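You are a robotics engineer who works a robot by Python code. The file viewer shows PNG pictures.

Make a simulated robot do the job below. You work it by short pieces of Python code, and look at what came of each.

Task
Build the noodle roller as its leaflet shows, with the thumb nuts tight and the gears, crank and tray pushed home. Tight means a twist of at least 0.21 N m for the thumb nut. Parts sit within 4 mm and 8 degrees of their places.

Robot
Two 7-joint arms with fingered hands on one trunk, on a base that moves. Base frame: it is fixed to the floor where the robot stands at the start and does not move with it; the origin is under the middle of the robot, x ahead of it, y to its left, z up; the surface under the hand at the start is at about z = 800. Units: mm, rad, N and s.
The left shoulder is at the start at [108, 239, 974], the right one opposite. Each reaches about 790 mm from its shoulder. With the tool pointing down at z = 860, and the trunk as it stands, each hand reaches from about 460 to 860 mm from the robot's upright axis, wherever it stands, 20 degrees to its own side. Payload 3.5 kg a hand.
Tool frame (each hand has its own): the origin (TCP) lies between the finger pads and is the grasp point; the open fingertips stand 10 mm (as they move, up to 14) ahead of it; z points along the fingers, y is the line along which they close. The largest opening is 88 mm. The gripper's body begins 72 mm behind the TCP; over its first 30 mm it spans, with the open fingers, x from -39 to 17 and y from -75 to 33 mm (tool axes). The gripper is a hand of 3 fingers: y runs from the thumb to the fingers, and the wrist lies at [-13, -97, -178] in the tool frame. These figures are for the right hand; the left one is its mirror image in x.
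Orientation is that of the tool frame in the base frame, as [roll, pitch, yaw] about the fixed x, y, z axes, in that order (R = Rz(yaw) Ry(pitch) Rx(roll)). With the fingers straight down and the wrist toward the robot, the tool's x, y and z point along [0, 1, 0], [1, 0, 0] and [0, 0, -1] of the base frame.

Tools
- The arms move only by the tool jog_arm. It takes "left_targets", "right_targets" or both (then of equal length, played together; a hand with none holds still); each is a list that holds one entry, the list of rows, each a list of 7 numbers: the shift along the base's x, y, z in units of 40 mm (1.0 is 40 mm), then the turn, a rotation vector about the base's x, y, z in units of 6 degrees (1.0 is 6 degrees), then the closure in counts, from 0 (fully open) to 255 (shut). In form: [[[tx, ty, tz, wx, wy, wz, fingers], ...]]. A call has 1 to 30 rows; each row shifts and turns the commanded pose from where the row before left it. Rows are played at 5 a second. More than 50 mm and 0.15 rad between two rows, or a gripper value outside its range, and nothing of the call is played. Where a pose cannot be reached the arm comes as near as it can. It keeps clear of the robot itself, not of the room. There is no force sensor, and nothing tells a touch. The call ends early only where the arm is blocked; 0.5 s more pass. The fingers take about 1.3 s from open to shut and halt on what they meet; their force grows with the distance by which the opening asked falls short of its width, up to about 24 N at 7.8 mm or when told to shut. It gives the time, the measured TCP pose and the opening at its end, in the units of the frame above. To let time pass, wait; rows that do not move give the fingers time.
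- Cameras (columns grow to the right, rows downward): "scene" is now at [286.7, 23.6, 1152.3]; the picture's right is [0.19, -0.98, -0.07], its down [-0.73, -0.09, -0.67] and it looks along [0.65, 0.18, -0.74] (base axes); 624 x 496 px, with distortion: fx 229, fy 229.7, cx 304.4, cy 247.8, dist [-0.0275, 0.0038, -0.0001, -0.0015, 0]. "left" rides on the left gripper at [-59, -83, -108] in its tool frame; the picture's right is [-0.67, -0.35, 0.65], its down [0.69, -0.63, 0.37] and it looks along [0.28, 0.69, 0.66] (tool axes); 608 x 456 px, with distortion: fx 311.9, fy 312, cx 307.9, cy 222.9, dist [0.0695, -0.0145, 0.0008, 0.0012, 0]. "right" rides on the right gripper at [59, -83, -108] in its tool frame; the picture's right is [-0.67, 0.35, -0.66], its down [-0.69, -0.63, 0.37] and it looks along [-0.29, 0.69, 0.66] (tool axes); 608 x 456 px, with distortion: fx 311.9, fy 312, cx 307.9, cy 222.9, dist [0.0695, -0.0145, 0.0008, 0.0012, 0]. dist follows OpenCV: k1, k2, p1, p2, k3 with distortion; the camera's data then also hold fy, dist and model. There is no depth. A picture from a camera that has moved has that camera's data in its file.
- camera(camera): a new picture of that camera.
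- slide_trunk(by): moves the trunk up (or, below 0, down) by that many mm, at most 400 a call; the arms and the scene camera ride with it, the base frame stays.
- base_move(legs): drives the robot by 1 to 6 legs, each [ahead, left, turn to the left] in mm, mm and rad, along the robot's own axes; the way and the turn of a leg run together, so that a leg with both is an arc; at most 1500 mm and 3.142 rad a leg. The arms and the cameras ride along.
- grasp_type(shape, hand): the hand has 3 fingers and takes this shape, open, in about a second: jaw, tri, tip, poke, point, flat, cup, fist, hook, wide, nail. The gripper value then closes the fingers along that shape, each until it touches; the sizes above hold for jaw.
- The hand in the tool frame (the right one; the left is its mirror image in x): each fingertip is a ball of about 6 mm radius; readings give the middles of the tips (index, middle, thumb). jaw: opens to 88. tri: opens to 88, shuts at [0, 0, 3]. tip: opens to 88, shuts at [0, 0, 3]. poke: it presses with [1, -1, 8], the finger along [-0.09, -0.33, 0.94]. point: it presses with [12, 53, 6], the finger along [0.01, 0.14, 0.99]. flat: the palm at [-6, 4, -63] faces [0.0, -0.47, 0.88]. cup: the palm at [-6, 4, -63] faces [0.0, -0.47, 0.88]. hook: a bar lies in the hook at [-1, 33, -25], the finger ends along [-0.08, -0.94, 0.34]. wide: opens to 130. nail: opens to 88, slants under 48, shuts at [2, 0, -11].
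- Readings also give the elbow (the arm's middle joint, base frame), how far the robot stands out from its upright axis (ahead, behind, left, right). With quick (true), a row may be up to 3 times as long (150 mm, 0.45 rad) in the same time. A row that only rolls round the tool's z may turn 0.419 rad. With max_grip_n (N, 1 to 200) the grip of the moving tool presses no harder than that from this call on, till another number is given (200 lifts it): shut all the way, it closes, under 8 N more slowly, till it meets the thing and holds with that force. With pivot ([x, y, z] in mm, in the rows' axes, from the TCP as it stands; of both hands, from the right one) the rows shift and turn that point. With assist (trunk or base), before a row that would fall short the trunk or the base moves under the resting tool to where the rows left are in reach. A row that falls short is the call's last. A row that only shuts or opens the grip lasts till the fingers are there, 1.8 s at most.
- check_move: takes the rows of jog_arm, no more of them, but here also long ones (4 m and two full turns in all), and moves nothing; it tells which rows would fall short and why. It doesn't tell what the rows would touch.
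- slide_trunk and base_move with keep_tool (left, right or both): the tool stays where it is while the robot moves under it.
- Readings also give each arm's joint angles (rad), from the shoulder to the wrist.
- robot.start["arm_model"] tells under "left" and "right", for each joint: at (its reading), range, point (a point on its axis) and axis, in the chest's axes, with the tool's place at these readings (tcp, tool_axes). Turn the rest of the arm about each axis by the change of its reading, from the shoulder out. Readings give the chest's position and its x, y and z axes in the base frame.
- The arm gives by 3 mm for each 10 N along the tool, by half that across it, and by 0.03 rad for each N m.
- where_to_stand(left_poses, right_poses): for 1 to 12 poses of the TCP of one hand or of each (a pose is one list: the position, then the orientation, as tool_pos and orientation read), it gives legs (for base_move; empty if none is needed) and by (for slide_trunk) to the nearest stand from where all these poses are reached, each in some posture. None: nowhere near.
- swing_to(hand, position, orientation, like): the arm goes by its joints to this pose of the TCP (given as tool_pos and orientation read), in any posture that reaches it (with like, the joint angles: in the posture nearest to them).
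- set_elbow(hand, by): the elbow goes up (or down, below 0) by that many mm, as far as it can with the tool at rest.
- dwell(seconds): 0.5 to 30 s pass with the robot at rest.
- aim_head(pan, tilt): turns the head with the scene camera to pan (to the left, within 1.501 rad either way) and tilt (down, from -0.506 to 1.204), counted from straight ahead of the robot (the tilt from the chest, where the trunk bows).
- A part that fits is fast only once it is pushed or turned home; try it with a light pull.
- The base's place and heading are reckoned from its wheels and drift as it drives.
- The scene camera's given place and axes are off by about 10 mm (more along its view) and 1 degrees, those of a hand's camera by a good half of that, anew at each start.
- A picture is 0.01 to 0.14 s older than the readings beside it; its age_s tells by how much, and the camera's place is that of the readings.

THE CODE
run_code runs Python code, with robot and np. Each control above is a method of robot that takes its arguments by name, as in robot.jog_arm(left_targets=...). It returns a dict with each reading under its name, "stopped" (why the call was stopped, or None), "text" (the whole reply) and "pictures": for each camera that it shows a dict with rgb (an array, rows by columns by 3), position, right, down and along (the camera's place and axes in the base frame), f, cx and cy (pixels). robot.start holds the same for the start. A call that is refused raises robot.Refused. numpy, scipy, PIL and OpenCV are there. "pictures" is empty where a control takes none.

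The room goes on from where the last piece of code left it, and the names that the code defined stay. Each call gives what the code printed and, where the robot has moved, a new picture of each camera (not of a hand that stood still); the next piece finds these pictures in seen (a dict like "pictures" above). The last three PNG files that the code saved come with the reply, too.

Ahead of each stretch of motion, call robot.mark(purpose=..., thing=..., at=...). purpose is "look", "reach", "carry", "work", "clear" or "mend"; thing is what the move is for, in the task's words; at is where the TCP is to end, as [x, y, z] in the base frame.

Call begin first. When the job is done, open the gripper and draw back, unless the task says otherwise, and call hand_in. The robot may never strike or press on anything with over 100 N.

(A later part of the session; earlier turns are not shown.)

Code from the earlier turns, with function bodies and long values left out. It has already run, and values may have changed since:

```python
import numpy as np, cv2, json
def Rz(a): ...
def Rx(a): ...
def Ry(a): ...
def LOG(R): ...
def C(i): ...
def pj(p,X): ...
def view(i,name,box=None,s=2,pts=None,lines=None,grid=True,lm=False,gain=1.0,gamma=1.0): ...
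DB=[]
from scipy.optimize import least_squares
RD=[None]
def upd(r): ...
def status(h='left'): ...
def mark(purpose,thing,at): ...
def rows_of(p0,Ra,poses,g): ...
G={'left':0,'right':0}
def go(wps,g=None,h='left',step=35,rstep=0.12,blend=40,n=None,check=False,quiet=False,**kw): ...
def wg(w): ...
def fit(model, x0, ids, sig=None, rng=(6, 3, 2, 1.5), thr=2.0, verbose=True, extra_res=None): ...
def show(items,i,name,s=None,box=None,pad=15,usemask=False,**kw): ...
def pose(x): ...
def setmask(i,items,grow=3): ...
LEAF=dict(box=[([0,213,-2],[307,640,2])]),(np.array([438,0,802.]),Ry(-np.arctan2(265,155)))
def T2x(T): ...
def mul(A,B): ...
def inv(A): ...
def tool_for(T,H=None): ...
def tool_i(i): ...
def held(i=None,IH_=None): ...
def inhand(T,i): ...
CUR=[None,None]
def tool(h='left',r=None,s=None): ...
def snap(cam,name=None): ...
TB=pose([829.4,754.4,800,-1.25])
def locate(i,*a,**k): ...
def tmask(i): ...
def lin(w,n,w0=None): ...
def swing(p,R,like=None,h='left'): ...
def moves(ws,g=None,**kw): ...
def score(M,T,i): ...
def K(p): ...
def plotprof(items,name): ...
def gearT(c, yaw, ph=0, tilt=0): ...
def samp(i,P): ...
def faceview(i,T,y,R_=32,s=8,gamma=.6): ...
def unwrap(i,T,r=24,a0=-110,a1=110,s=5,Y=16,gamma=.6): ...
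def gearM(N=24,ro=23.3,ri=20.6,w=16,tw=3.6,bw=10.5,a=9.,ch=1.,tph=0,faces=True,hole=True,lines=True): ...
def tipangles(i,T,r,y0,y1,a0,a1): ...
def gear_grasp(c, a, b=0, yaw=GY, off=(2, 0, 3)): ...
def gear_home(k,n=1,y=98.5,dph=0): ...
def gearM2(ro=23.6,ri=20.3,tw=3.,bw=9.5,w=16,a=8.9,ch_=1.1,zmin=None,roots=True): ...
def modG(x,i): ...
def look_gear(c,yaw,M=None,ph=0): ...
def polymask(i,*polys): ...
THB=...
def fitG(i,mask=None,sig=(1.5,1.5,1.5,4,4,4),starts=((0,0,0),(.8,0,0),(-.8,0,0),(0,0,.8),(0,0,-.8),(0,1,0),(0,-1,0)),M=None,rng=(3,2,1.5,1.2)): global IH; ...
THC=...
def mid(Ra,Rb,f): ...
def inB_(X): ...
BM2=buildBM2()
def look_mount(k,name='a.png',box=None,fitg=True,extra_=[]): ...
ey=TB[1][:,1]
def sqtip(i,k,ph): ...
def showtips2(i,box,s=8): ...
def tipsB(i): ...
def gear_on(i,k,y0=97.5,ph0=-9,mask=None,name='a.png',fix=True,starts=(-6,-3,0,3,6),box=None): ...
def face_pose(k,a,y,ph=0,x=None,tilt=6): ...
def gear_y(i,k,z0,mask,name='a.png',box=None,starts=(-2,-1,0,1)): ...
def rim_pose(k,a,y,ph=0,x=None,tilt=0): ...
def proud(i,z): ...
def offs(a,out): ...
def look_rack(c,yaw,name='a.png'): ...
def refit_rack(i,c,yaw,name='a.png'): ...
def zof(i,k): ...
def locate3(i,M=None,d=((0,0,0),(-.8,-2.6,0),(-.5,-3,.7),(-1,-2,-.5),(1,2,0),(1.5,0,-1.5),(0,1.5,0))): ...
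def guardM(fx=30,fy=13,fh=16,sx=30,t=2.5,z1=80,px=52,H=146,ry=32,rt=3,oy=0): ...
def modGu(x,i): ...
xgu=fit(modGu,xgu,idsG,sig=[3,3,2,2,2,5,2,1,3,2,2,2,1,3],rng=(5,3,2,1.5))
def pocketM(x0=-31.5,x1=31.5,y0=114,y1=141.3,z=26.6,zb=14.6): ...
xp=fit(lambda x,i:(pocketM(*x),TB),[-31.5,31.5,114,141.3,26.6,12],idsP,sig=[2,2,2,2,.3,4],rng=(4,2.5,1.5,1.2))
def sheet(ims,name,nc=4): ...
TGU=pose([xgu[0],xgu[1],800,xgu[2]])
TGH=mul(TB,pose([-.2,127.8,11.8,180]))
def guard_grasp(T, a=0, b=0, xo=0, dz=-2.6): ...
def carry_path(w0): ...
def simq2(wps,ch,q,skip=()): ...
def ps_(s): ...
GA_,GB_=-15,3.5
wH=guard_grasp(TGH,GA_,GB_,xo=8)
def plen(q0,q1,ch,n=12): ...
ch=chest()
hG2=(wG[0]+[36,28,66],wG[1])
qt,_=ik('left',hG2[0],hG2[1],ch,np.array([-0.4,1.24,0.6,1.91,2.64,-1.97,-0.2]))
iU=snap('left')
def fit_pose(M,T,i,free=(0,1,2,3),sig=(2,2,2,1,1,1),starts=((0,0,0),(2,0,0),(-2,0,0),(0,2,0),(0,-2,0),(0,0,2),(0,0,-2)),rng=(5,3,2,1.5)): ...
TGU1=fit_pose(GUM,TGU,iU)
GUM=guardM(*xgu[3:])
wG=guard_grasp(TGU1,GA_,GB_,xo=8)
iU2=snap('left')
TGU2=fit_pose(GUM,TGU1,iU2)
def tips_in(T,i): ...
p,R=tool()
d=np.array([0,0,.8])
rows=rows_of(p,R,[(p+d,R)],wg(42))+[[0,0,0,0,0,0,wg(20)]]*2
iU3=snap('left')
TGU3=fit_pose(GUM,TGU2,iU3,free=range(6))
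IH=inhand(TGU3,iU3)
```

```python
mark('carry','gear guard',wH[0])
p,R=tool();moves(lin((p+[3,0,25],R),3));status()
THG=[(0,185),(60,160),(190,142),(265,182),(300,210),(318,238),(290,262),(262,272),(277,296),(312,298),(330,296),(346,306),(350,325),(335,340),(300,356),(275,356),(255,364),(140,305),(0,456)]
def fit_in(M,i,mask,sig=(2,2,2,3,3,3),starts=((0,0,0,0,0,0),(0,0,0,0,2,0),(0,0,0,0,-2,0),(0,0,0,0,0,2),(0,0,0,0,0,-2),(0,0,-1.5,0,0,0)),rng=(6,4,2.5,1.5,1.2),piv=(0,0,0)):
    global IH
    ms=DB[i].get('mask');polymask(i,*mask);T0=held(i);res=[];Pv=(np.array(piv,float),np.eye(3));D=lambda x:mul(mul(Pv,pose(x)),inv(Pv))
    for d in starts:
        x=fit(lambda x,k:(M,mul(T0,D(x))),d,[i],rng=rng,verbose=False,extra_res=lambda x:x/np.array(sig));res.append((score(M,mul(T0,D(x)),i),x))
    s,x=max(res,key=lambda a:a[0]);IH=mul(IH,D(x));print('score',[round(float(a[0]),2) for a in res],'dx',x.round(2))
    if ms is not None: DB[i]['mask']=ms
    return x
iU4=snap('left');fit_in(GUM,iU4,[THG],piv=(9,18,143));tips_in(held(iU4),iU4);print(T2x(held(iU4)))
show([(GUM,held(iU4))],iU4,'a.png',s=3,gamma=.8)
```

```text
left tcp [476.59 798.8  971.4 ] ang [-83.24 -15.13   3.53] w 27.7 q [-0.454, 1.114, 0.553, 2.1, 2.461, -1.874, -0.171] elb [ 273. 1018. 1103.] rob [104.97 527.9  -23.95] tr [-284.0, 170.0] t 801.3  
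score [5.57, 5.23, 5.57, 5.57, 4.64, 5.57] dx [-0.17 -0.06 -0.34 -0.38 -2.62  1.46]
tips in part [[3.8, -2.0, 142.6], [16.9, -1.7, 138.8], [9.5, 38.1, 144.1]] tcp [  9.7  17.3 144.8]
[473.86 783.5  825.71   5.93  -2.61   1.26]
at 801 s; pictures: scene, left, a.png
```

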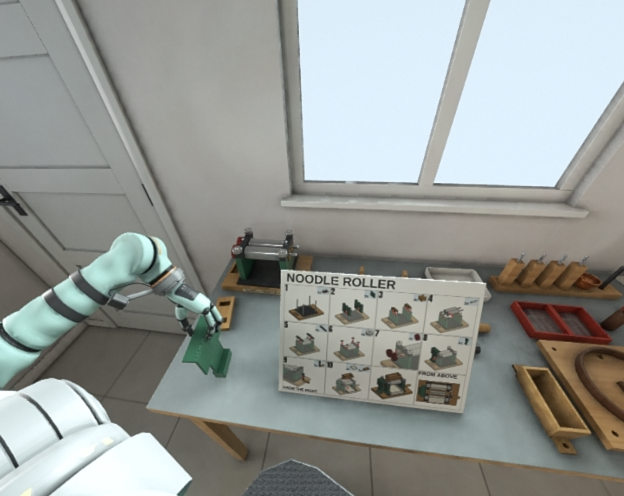

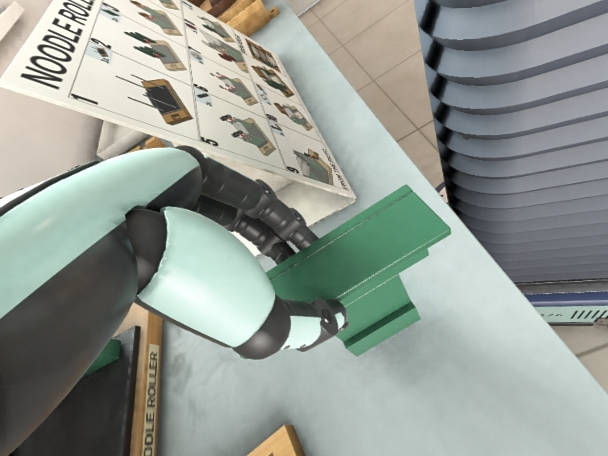

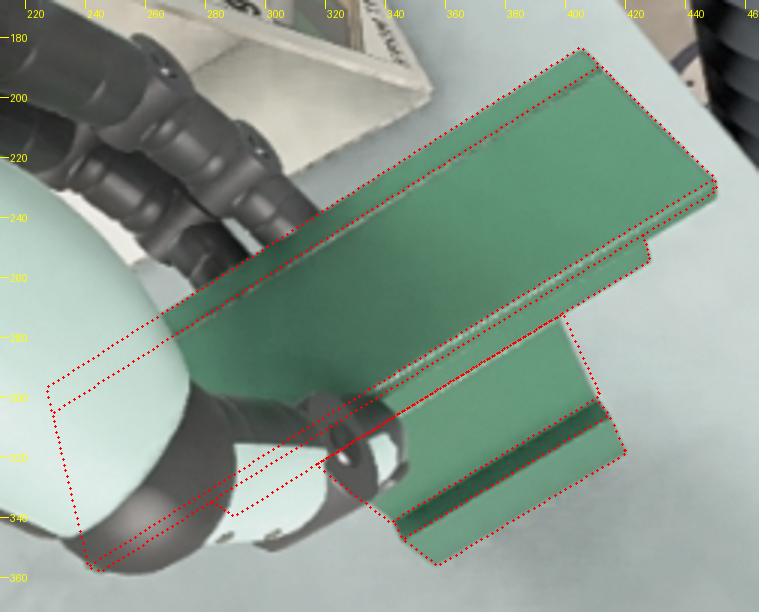

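```python
p,R=tool();qa=np.array(RD[0]['left_joint angles'])
def guard_at(dy=0,dz=0): return (TGH[0]+dy*ey+[0,0,dz],TGH[1])
wE=tool_for(guard_at(2,26));rv=LOG(wE[1]@Rz(np.radians(172.8)).T.T@np.eye(3)) if False else None
RE=Rz(np.radians(-172.8))@wE[1]
pathG=[(np.array([u,v,z],float),Rz(np.radians(172.8*f))@mid(R,RE,f)) for f,(u,v,z) in ((.1,(510,812,992)),(.35,(575,838,996)),(.68,(655,864,996)),(.96,(745,876,992)))]+[(wE[0]+[-20,5,3],wE[1]),wE]
s=simq2(pathG,ch,qa);print(ps_(s));print(ps_(simq2([tool_for(TGH)],ch,s['q'])))
r=go(pathG,step=22,rstep=.13,blend=30,max_grip_n=17)
def look_guard(name='a.png'):
    i=snap('left');fit_in(GUM,i,[THG],piv=(9,18,143));setmask(i,[(GUM,held(i))],6);locate3(i)
    T=held(i);d=T2x(mul(inv(TGH),T));print('guard rel. seat (its axes)',d.round(2),'top',(TGH[1].T@(T[0]+T[1]@[0,0,146]-TGH[0])).round(1));tips_in(T,i)
    show([(GUM,T),(BM2,TB),(pocketM(*xp),TB)],i,name,s=2.6,gamma=.8,box=[130,60,520,440]);return i
iU5=look_guard()
```

```text
err 0.0 mar 0.16 j7 tv 3.5 {'guard': 19, 'asm': 10} q [0.74, 1.08, -0.35, 1.19, 1.18, -2.1, 2.72] elb [486.0, 878.0, 1121.0]
err 0.0 mar 0.28 j7 tv 0.1 {'asm': -1} q [0.72, 1.06, -0.38, 1.16, 1.14, -2.03, 2.71] elb [484.0, 875.0, 1111.0]
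left tcp [825.4  868.19 982.3 ] ang [ 88.95 -17.65   2.5 ] w 25.0 q [0.721, 1.096, -0.335, 1.227, 1.204, -2.128, 2.74] elb [ 490.  884. 1122.] rob [104.97 527.9  -23.95] tr [-284.0, 170.0] t 807.8  
score [2.66, 2.99, 4.16, 4.17, 4.46, 4.16] dx [-0.15 -1.44 -3.97 -2.15 -1.27 -3.51]
locate2 [(4.46, [-0.41, -1.73, 1.65, 0.19, 0.05, 0.1]), (4.46, [-0.44, -1.72, 1.66, 0.19, 0.05, 0.09]), (4.46, [-0.42, -1.71, 1.64, 0.2, 0.05, 0.1])]
guard rel. seat (its axes) [ -1.54 -14.97  22.52  -2.56  -1.34  -3.54] top [ -4.5  -5.8 168.2]
tips in part [[4.7, -0.9, 145.5], [17.8, 0.1, 141.5], [11.2, 39.2, 148.7]] tcp [  9.9  18.4 148.8]
at 808 s; pictures: scene, left, a.png
```

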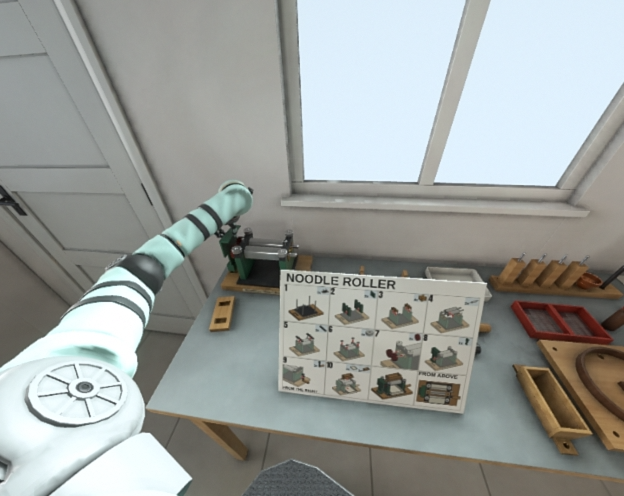

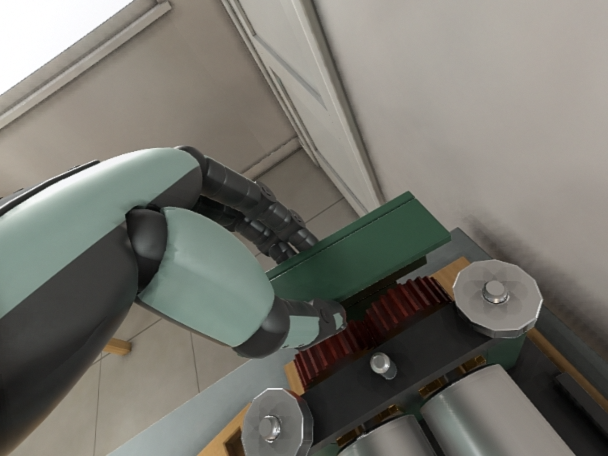

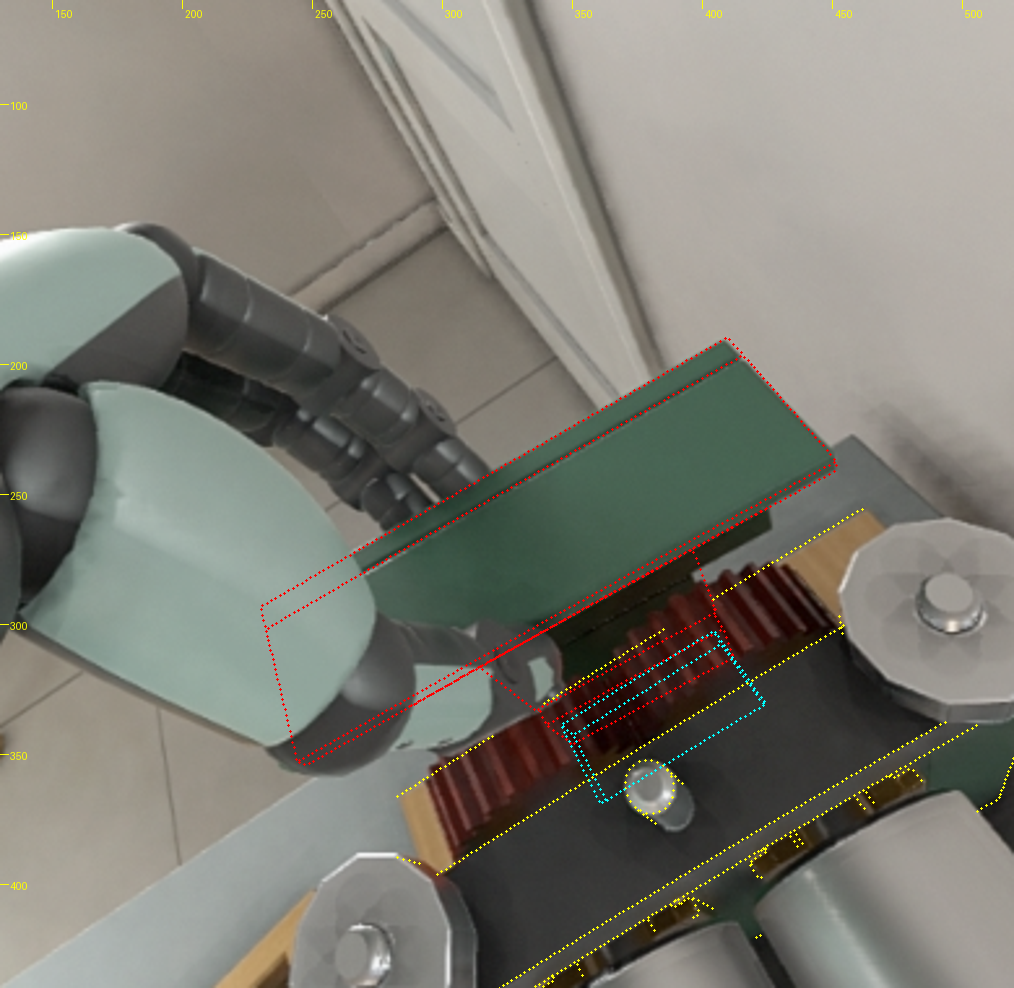

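```python
jU=snap('scene');setmask(jU,[LEAF]);locate(jU,BM2,sig=(1.5,1.5,1.5,.1,.1,.1))
view(iU5,'a.png',[300,180,470,330],7,gamma=.45)
view(jU,'b.png',[200,205,280,300],11,gamma=.6)
```

```text
fit [-0.4  -0.64  0.03  0.05 -0.03  0.01] n [194] med 0.32 sd [0.75 0.76 0.97 0.05 0.05 0.07]
at 808 s; pictures: a.png, b.png
```

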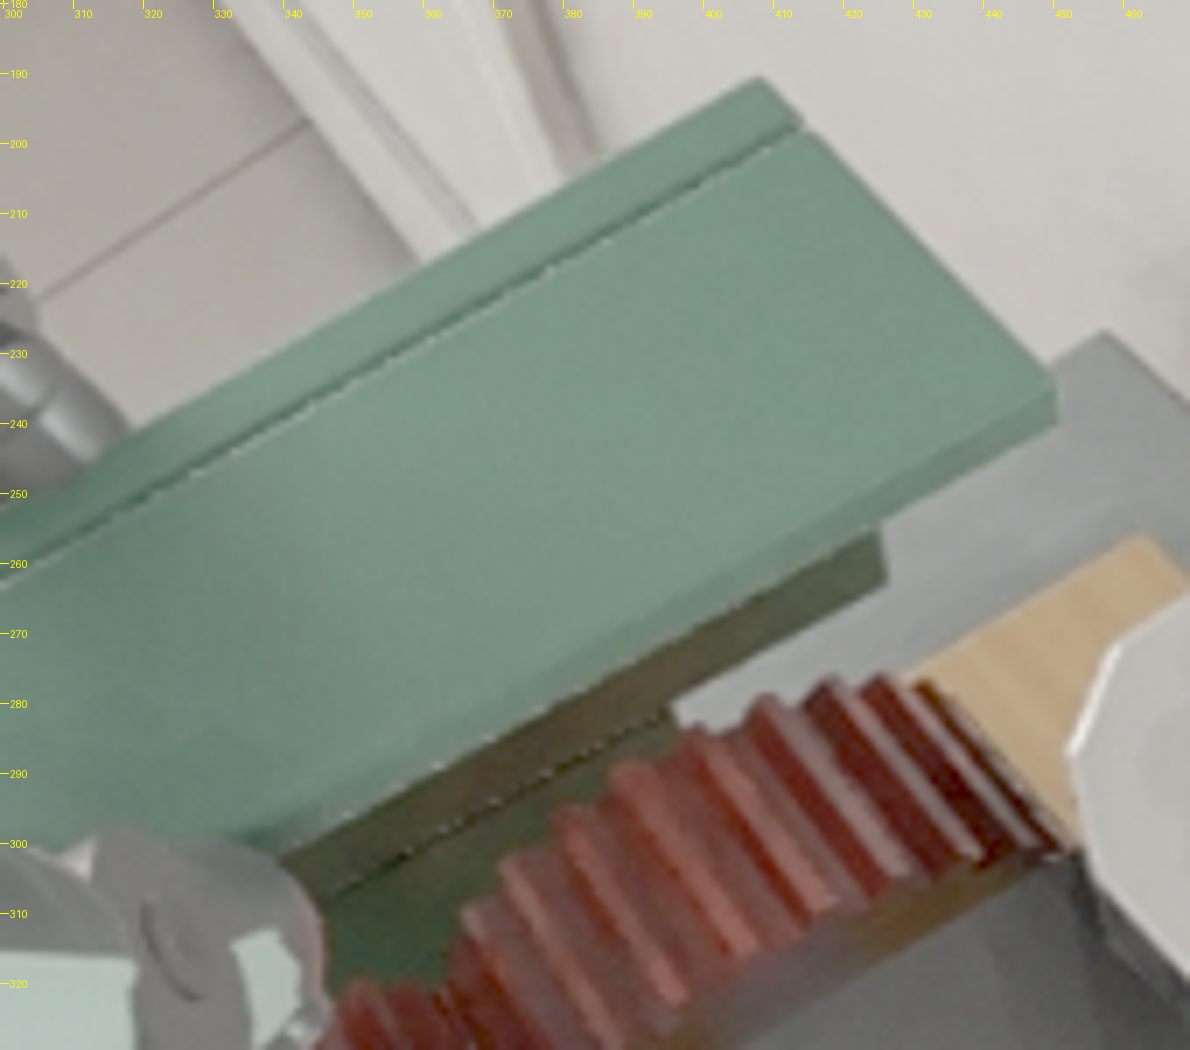

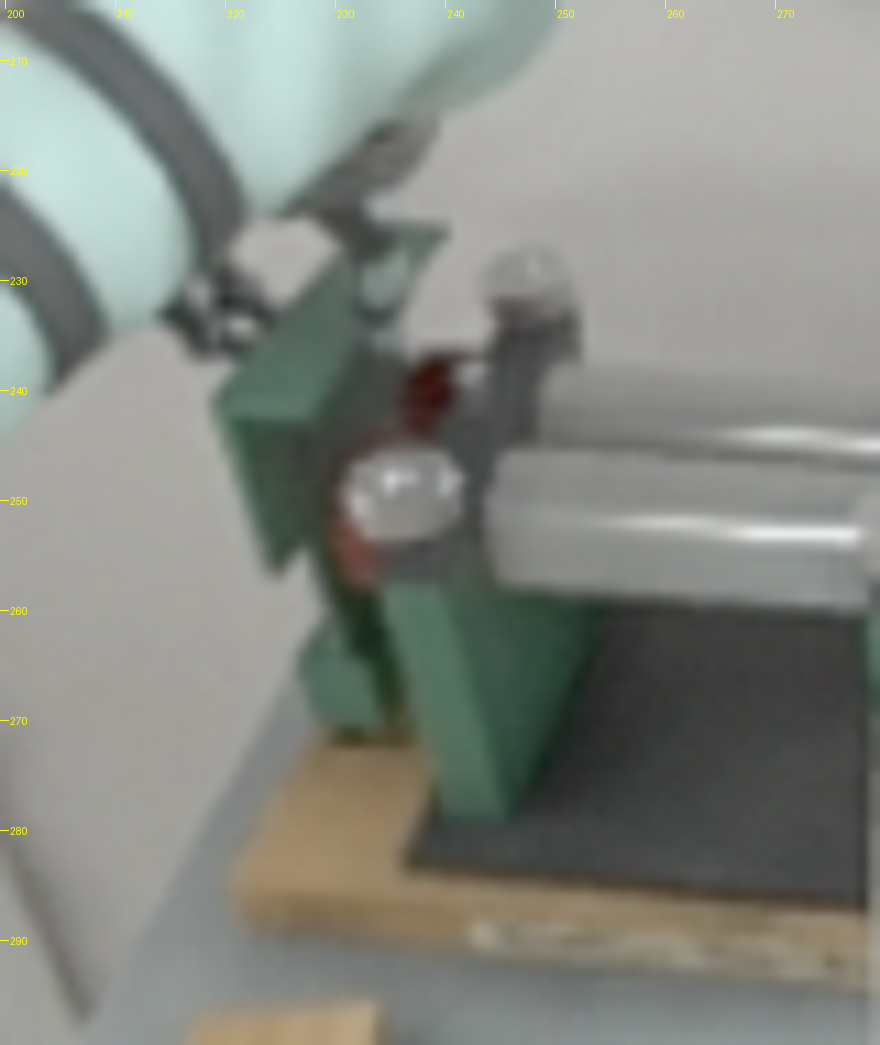

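```python
IH=inhand(pose([473.86,783.5,825.71,5.93,-2.61,1.26]),iU4);IHu4=IH
GEARMASK=[(345,316),(363,316),(363,306),(377,292),(395,283),(400,279),(426,273),(470,262),(608,262),(608,456),(200,456),(280,345)]
fit_in(GUM,iU5,[THG,GEARMASK],piv=(9,18,143),sig=(2,2,2,3,5,5),starts=((0,0,0,0,0,0),(0,0,0,0,-2,0),(0,0,0,0,-3,2),(0,0,0,0,-2,1),(0,0,-1,0,-3,1),(0,0,0,0,-4,0)))
def rep_guard(i,j=None):
    T=held(i);d=T2x(mul(inv(TGH),T));print('guard rel. seat (its axes)',d.round(2),'top',(TGH[1].T@(T[0]+T[1]@[0,0,146]-TGH[0])).round(1));tips_in(T,i)
    show([(GUM,T),(pocketM(*xp),TB)],i,'a.png',s=6,gamma=.5,box=[300,180,470,350])
    if j is not None: show([(GUM,T),(pocketM(*xp),TB)],j,'b.png',s=12,gamma=.6,box=[205,215,265,290])
rep_guard(iU5,jU)
```

```text
score [4.51, 5.37, 5.03, 5.03, 5.02, 5.37] dx [-0.86 -0.5  -2.67  0.2  -4.93 -3.65]
guard rel. seat (its axes) [  7.89 -14.68  23.81  -0.2   -4.99  -3.68] top [ -4.7  -5.3 169. ]
tips in part [[4.8, -1.6, 144.4], [17.6, -1.1, 139.6], [12.9, 38.2, 147.2]] tcp [ 10.9  17.5 147.3]
at 808 s; pictures: a.png, b.png
```

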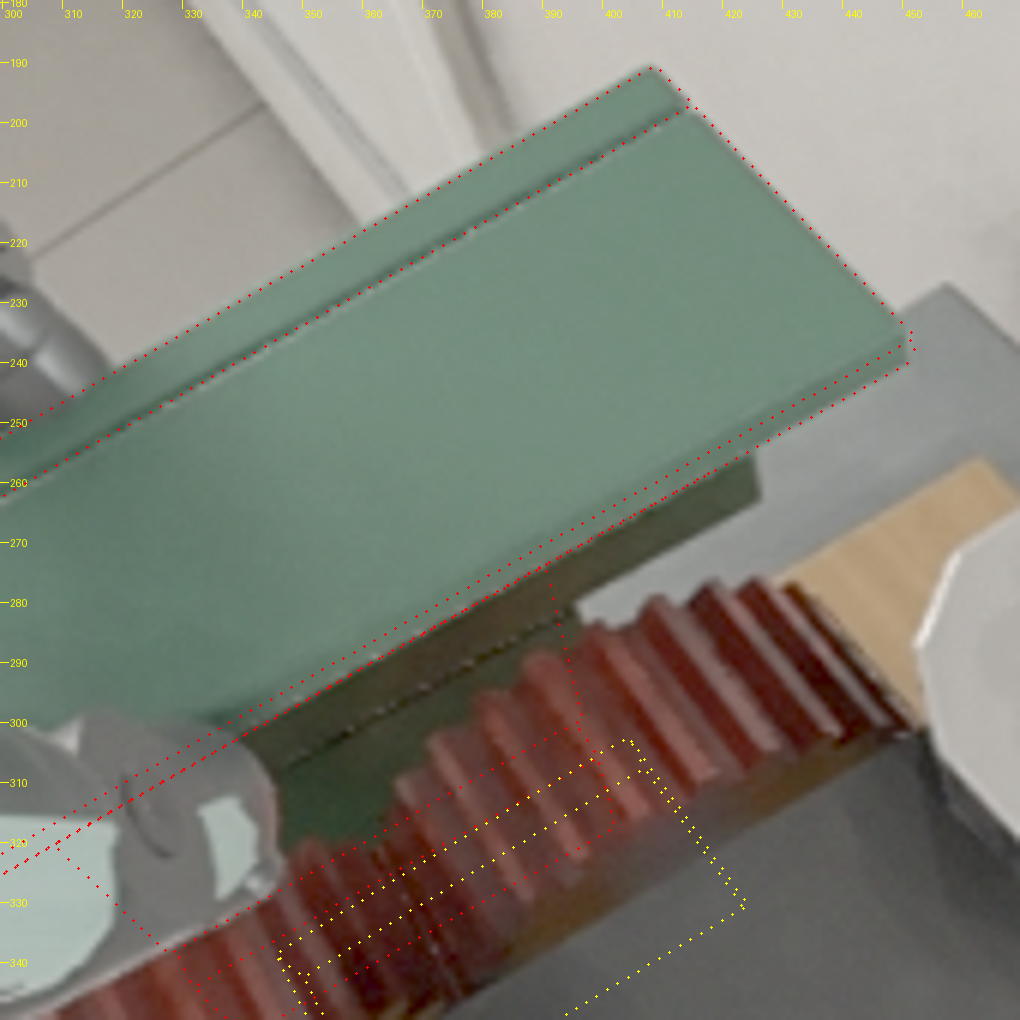

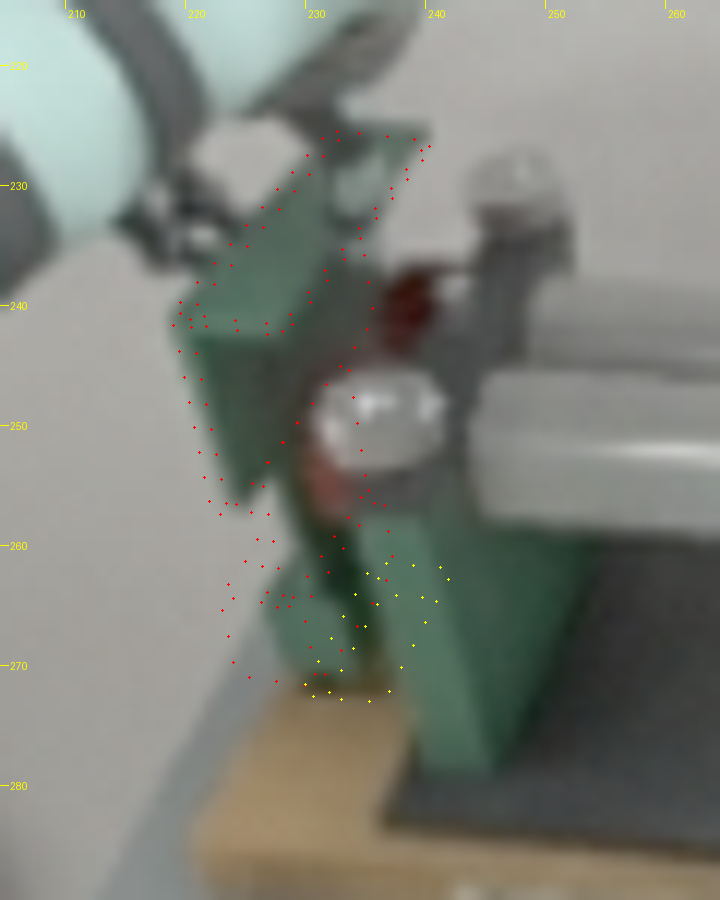

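```python
Xc=np.array([[-51.3,3.0,146.1],[-51.3,34,146.1],[-51.3,34,142.8],[-51.3,8,79.6],[-30.6,8,79.6]])
Uc=np.array([[408,190.3],[450.3,233.8],[450.4,240.2],[426.4,262.6],[395.5,279.3]])
print('iU4 model px',pj(C(iU4),held(iU4,IHu4)[0]+Xc@held(iU4,IHu4)[1].T).round(1))
Pv=(np.array([9,18,143.]),np.eye(3));D_=lambda x:mul(mul(Pv,pose(x)),inv(Pv))
T0=held(iU5,IHu4)
def res_(x):
    T=mul(T0,D_(x));return np.r_[(pj(C(iU5),T[0]+Xc@T[1].T)-Uc).ravel()/.6,x/[1,.5,1,2,4,4]]
o=least_squares(res_,np.zeros(6));print(o.x,o.fun[:10].round(1));IH=mul(IHu4,D_(o.x))
def fit_guard2(i,j,rng=(1.5,1.2,1.0)):
    global IH
    ms=DB[i].get('mask');polymask(i,THG,GEARMASK);T0=held(i)
    polymask(j,[(0,0),(0,260),(212,260),(213,240),(226,236),(229,224),(240,220),(260,200),(260,0)],[(233,227),(238,227),(238,240),(300,230),(300,300),(237,300),(236,270),(232,258),(229,255),(230,243)])
    x=fit(lambda x,k:(GUM,mul(T0,D_(x))),np.zeros(6),[i,j],sig=(1,1,1,2,2,2),rng=rng);IH=mul(IH,D_(x));DB[i]['mask']=ms
fit_guard2(iU5,jU);rep_guard(iU5,jU)
view(iU4,'c.png',[300,180,470,330],7,gamma=.6)
```

```text
iU4 model px [[405.5 183.4]
 [450.  227.2]
 [450.5 231.4]
 [428.4 254.6]
 [399.4 272.2]]
[ 0.82 -0.08 -0.05 -1.53 -2.97  0.78] [-0.3 -0.4  0.1  1.9  0.3 -1.8 -1.   0.7  1.1 -0.5]
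fit [ 0.21  0.76  0.99 -0.05  0.37  0.14] n [258, 40] med 0.14 sd [0.14 0.23 0.31 0.16 0.21 0.11]
guard rel. seat (its axes) [ 3.61 -2.06 25.72 -1.98 -2.65  0.89] top [ -3.2  -4.1 171.5]
tips in part [[3.3, -2.8, 142.3], [16.2, -2.3, 137.9], [10.2, 37.3, 142.2]] tcp [  8.7  16.6 143.9]
at 808 s; pictures: a.png, b.png, c.png
```

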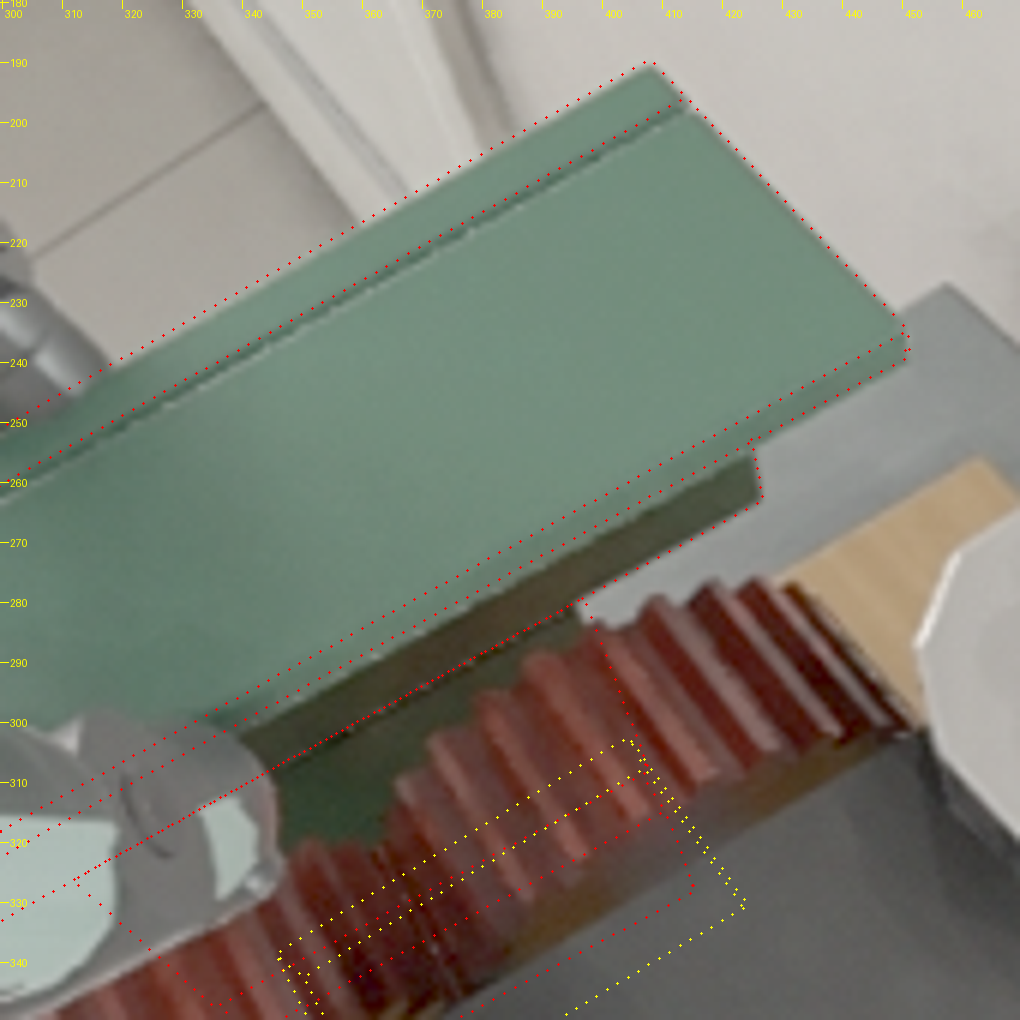

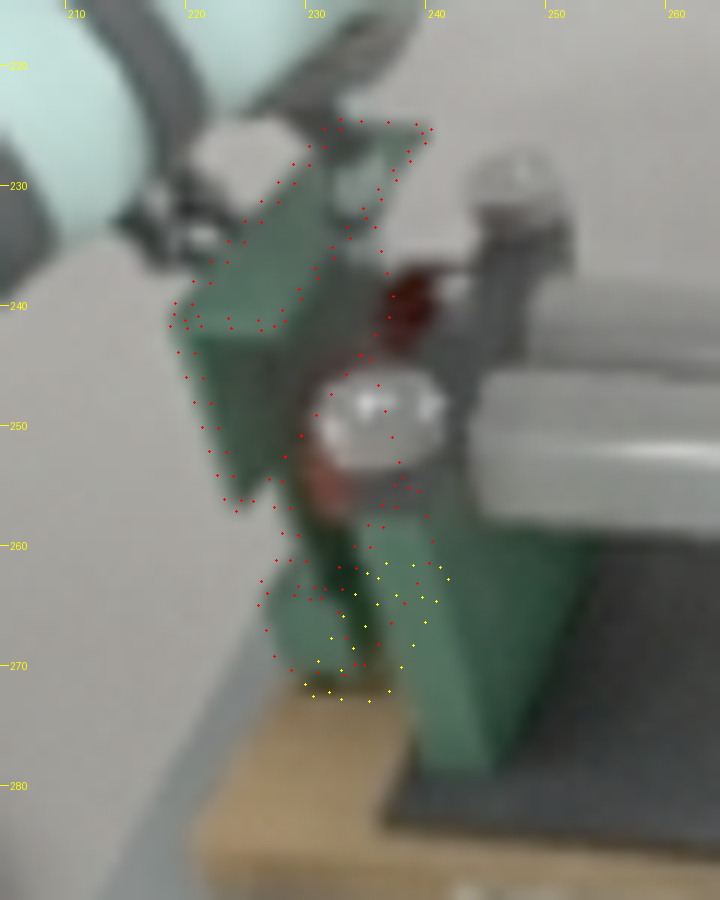

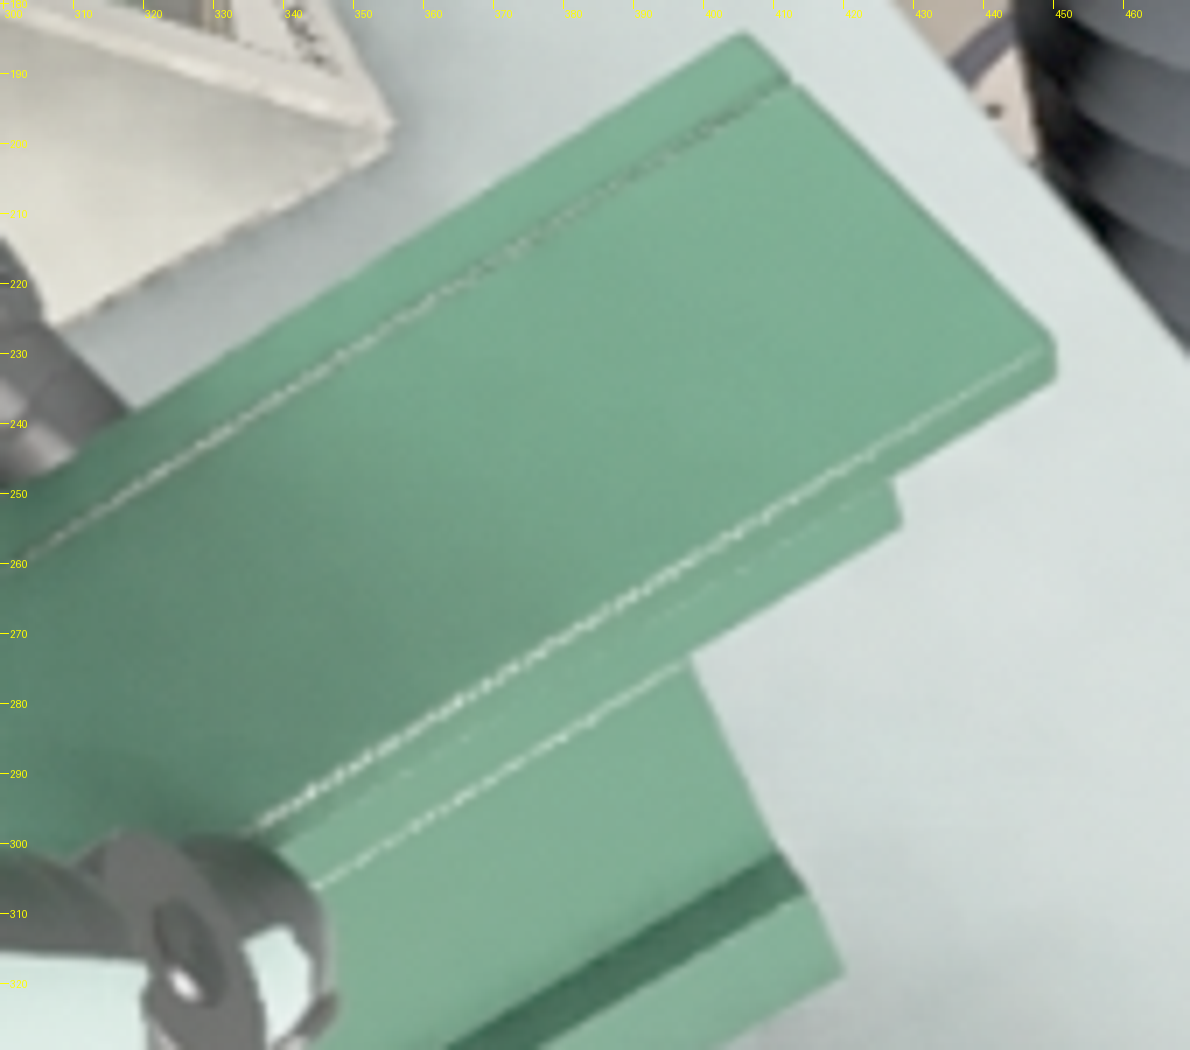

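```python
Ts={iU:TGU1,iU2:TGU2,iU3:TGU3,iU4:held(iU4,IHu4)};ks=list(Ts)
polymask(iU3,THG);polymask(iU4,THG)
old=[78,81,82,92,95]
def modS(x,i):
    M=guardM(*x[:11])
    if i in ks: n=ks.index(i);return M,mul(Ts[i],D_(x[11+6*n:17+6*n]))
    return M,mul(TGU,pose(x[35:39]))
x0=np.r_[xgu[3:],np.zeros(24),np.zeros(4)];x0[9]=4.6;x0[3]=29.7
sg=np.r_[[.7,.5,1,1,.5,1,1,.5,1,1,1],np.tile([1,1,1,.4,.4,.4],3),[1,1,1,2,2,2],[1,1,.3,.3]]
xs=fit(modS,x0,ks+old,sig=sg,rng=(2,1.5,1.2,1.0),verbose=False);print(xs[:11].round(2));print(xs[11:35].reshape(4,6).round(2),xs[35:])
GUM=guardM(*xs[:11]);IHu4=inhand(modS(xs,iU4)[1],iU4)
show([(GUM,held(iU4,IHu4))],iU4,'c.png',s=6,gamma=.6,box=[300,175,470,365])
```

```text
[ 30.09  12.71  29.38  29.99   2.53  79.62  51.92 145.97  33.56   4.79   5.03]
[[ 0.16 -0.02 -0.64  0.08 -0.14  0.16]
 [ 0.49  0.05 -0.3  -0.11 -0.01  0.09]
 [ 0.51  0.17 -0.24 -0.04  0.01 -0.02]
 [ 0.46  0.07 -0.32 -0.16  0.04 -0.01]] [ 0.46  0.09  0.17 -0.48]
at 808 s; pictures: c.png
```

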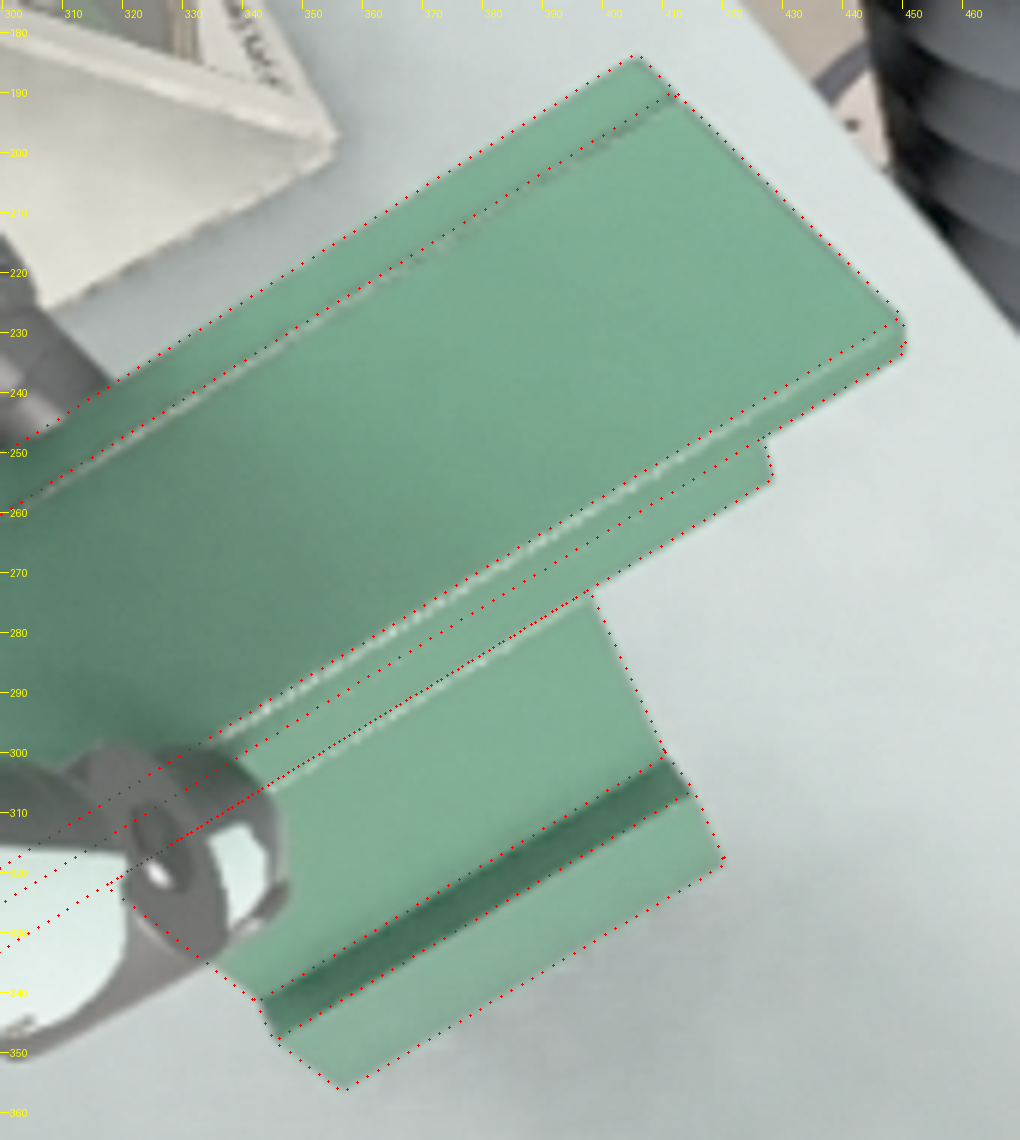

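```python
Xc=np.array([[-51.9,2.5,146.],[-51.9,33.56,146.],[-51.9,33.56,141.2],[-51.9,7.56,79.6],[-30,7.56,79.6]])
print('iU4 model px',pj(C(iU4),held(iU4,IHu4)[0]+Xc@held(iU4,IHu4)[1].T).round(1))
T0=held(iU5,IHu4);o=least_squares(res_,np.zeros(6));print(o.x,o.fun[:10].round(1));IH=mul(IHu4,D_(o.x))
fit_guard2(iU5,jU);rep_guard(iU5,jU)
```

```text
iU4 model px [[405.6 183.4]
 [449.9 227.2]
 [450.7 233.2]
 [428.5 254.4]
 [397.8 272.8]]
[ 0.57 -0.13 -0.72 -1.09 -2.74  1.02] [-0.4 -0.7  0.   0.4  0.5 -0.1  0.  -0.1 -0.2  0.4]
fit [-0.08  0.45 -0.13  0.33  0.18  0.1 ] n [297, 42] med 0.19 sd [0.13 0.19 0.27 0.16 0.23 0.1 ]
guard rel. seat (its axes) [ 3.61 -1.92 23.54 -1.32 -2.59  1.07] top [ -3.   -4.5 169.4]
tips in part [[3.1, -2.5, 144.4], [16.1, -2.0, 140.1], [10.5, 37.6, 144.2]] tcp [  8.8  17.  146. ]
at 808 s; pictures: a.png, b.png
```

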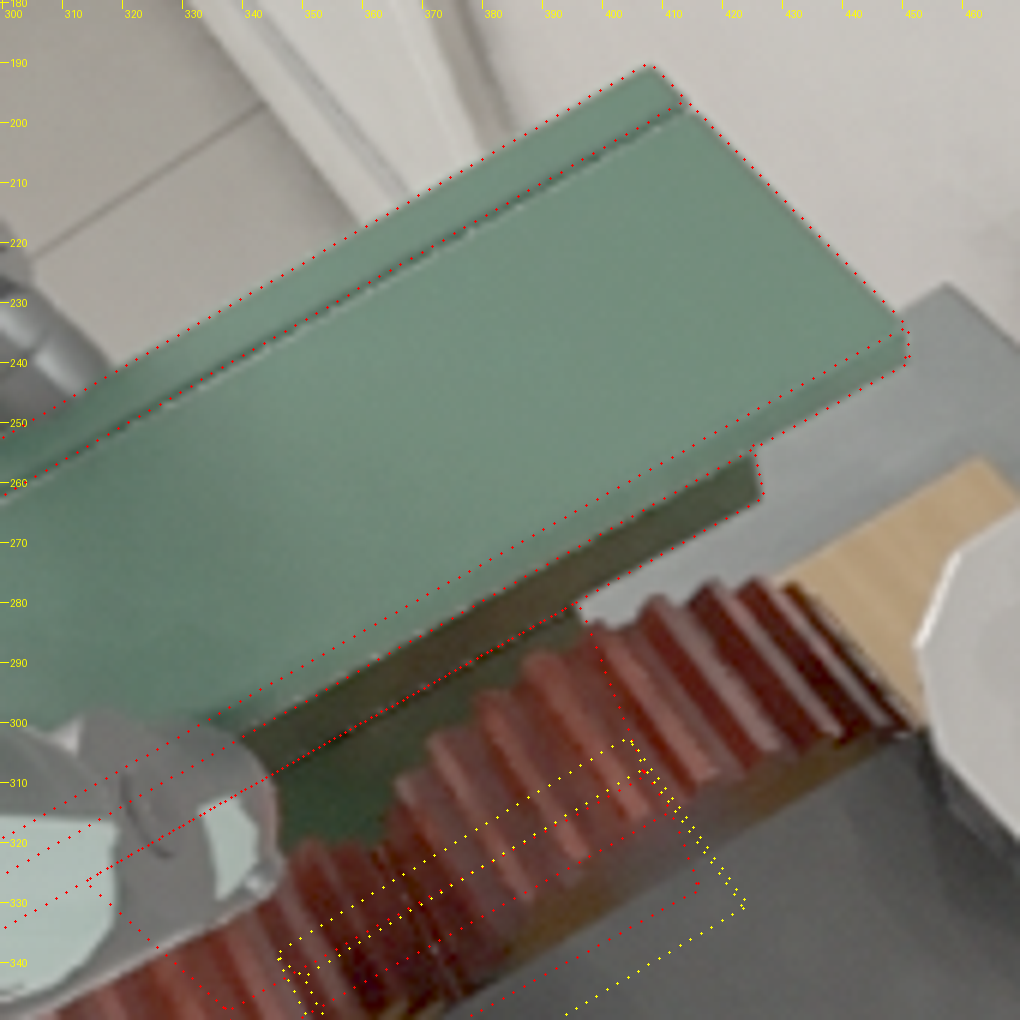

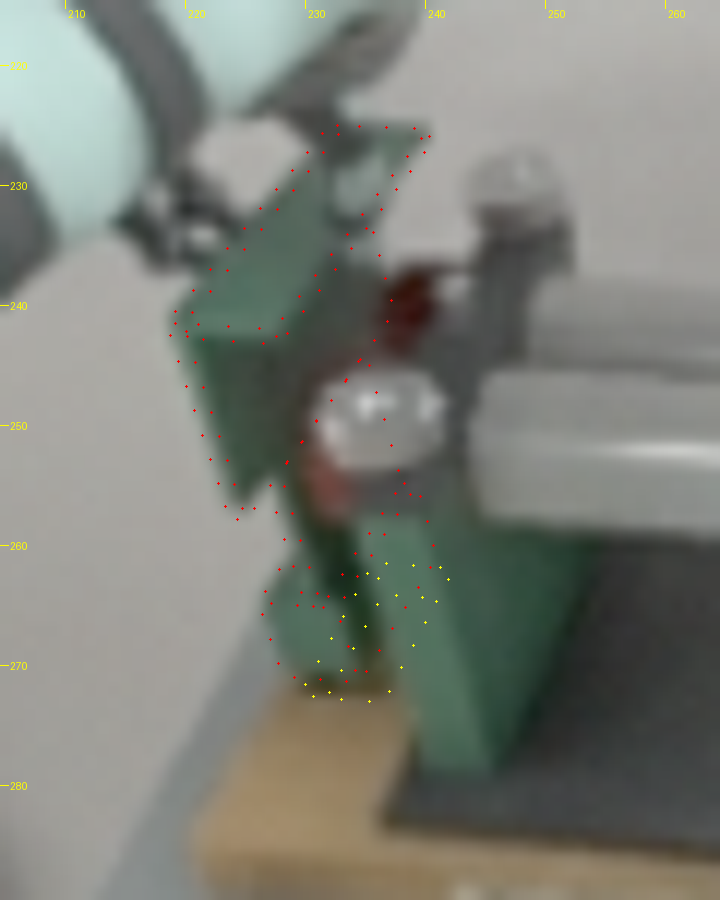

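```python
def guard_move(foot,yaw_fix=True,n=3,gain=.9,rot=(0,0),**kw):
    T=held();d=T2x(mul(inv(TGH),T));p,R=tool()
    Rq=TGH[1]@Rz(np.radians(-d[3] if yaw_fix else 0))@Ry(np.radians(rot[0]))@Rx(np.radians(rot[1]))@TGH[1].T
    dd=TGH[1]@((np.array(foot)-d[:3])*[gain,gain,1]);pn=T[0]+dd+Rq@(p-T[0]);return moves(lin((pn,Rq@R),n),**kw)
def look_guard():
    i=snap('left');j=snap('scene');setmask(j,[LEAF]);locate(j,BM2,sig=(1.5,1.5,1.5,.1,.1,.1),verbose=False)
    setmask(i,[(GUM,held(i))],6);locate3(i);fit_guard2(i,j,rng=(2.5,1.5,1.2,1));rep_guard(i,j);return i,j
guard_move((1.0,0,17.5))
iU6,jU6=look_guard()
```

```text
locate2 [(4.23, [0.69, -0.69, 1.07, 0.18, 0.02, 0.07]), (4.21, [0.69, -0.69, 1.11, 0.18, 0.02, 0.07]), (4.21, [0.68, -0.67, 1.12, 0.18, 0.02, 0.07])]
fit [-1.13 -0.81 -1.19  0.85  0.07  0.19] n [278, 36] med 0.11 sd [0.13 0.19 0.26 0.15 0.2  0.11]
guard rel. seat (its axes) [ 0.94 -0.9  16.68  0.91 -2.48  0.9 ] top [ -5.3  -3.3 162.5]
tips in part [[4.0, -1.6, 145.7], [17.0, -1.4, 141.3], [9.6, 38.1, 145.3]] tcp [ 10.   17.8 147.2]
at 809 s; pictures: scene, left, a.png, b.png
```

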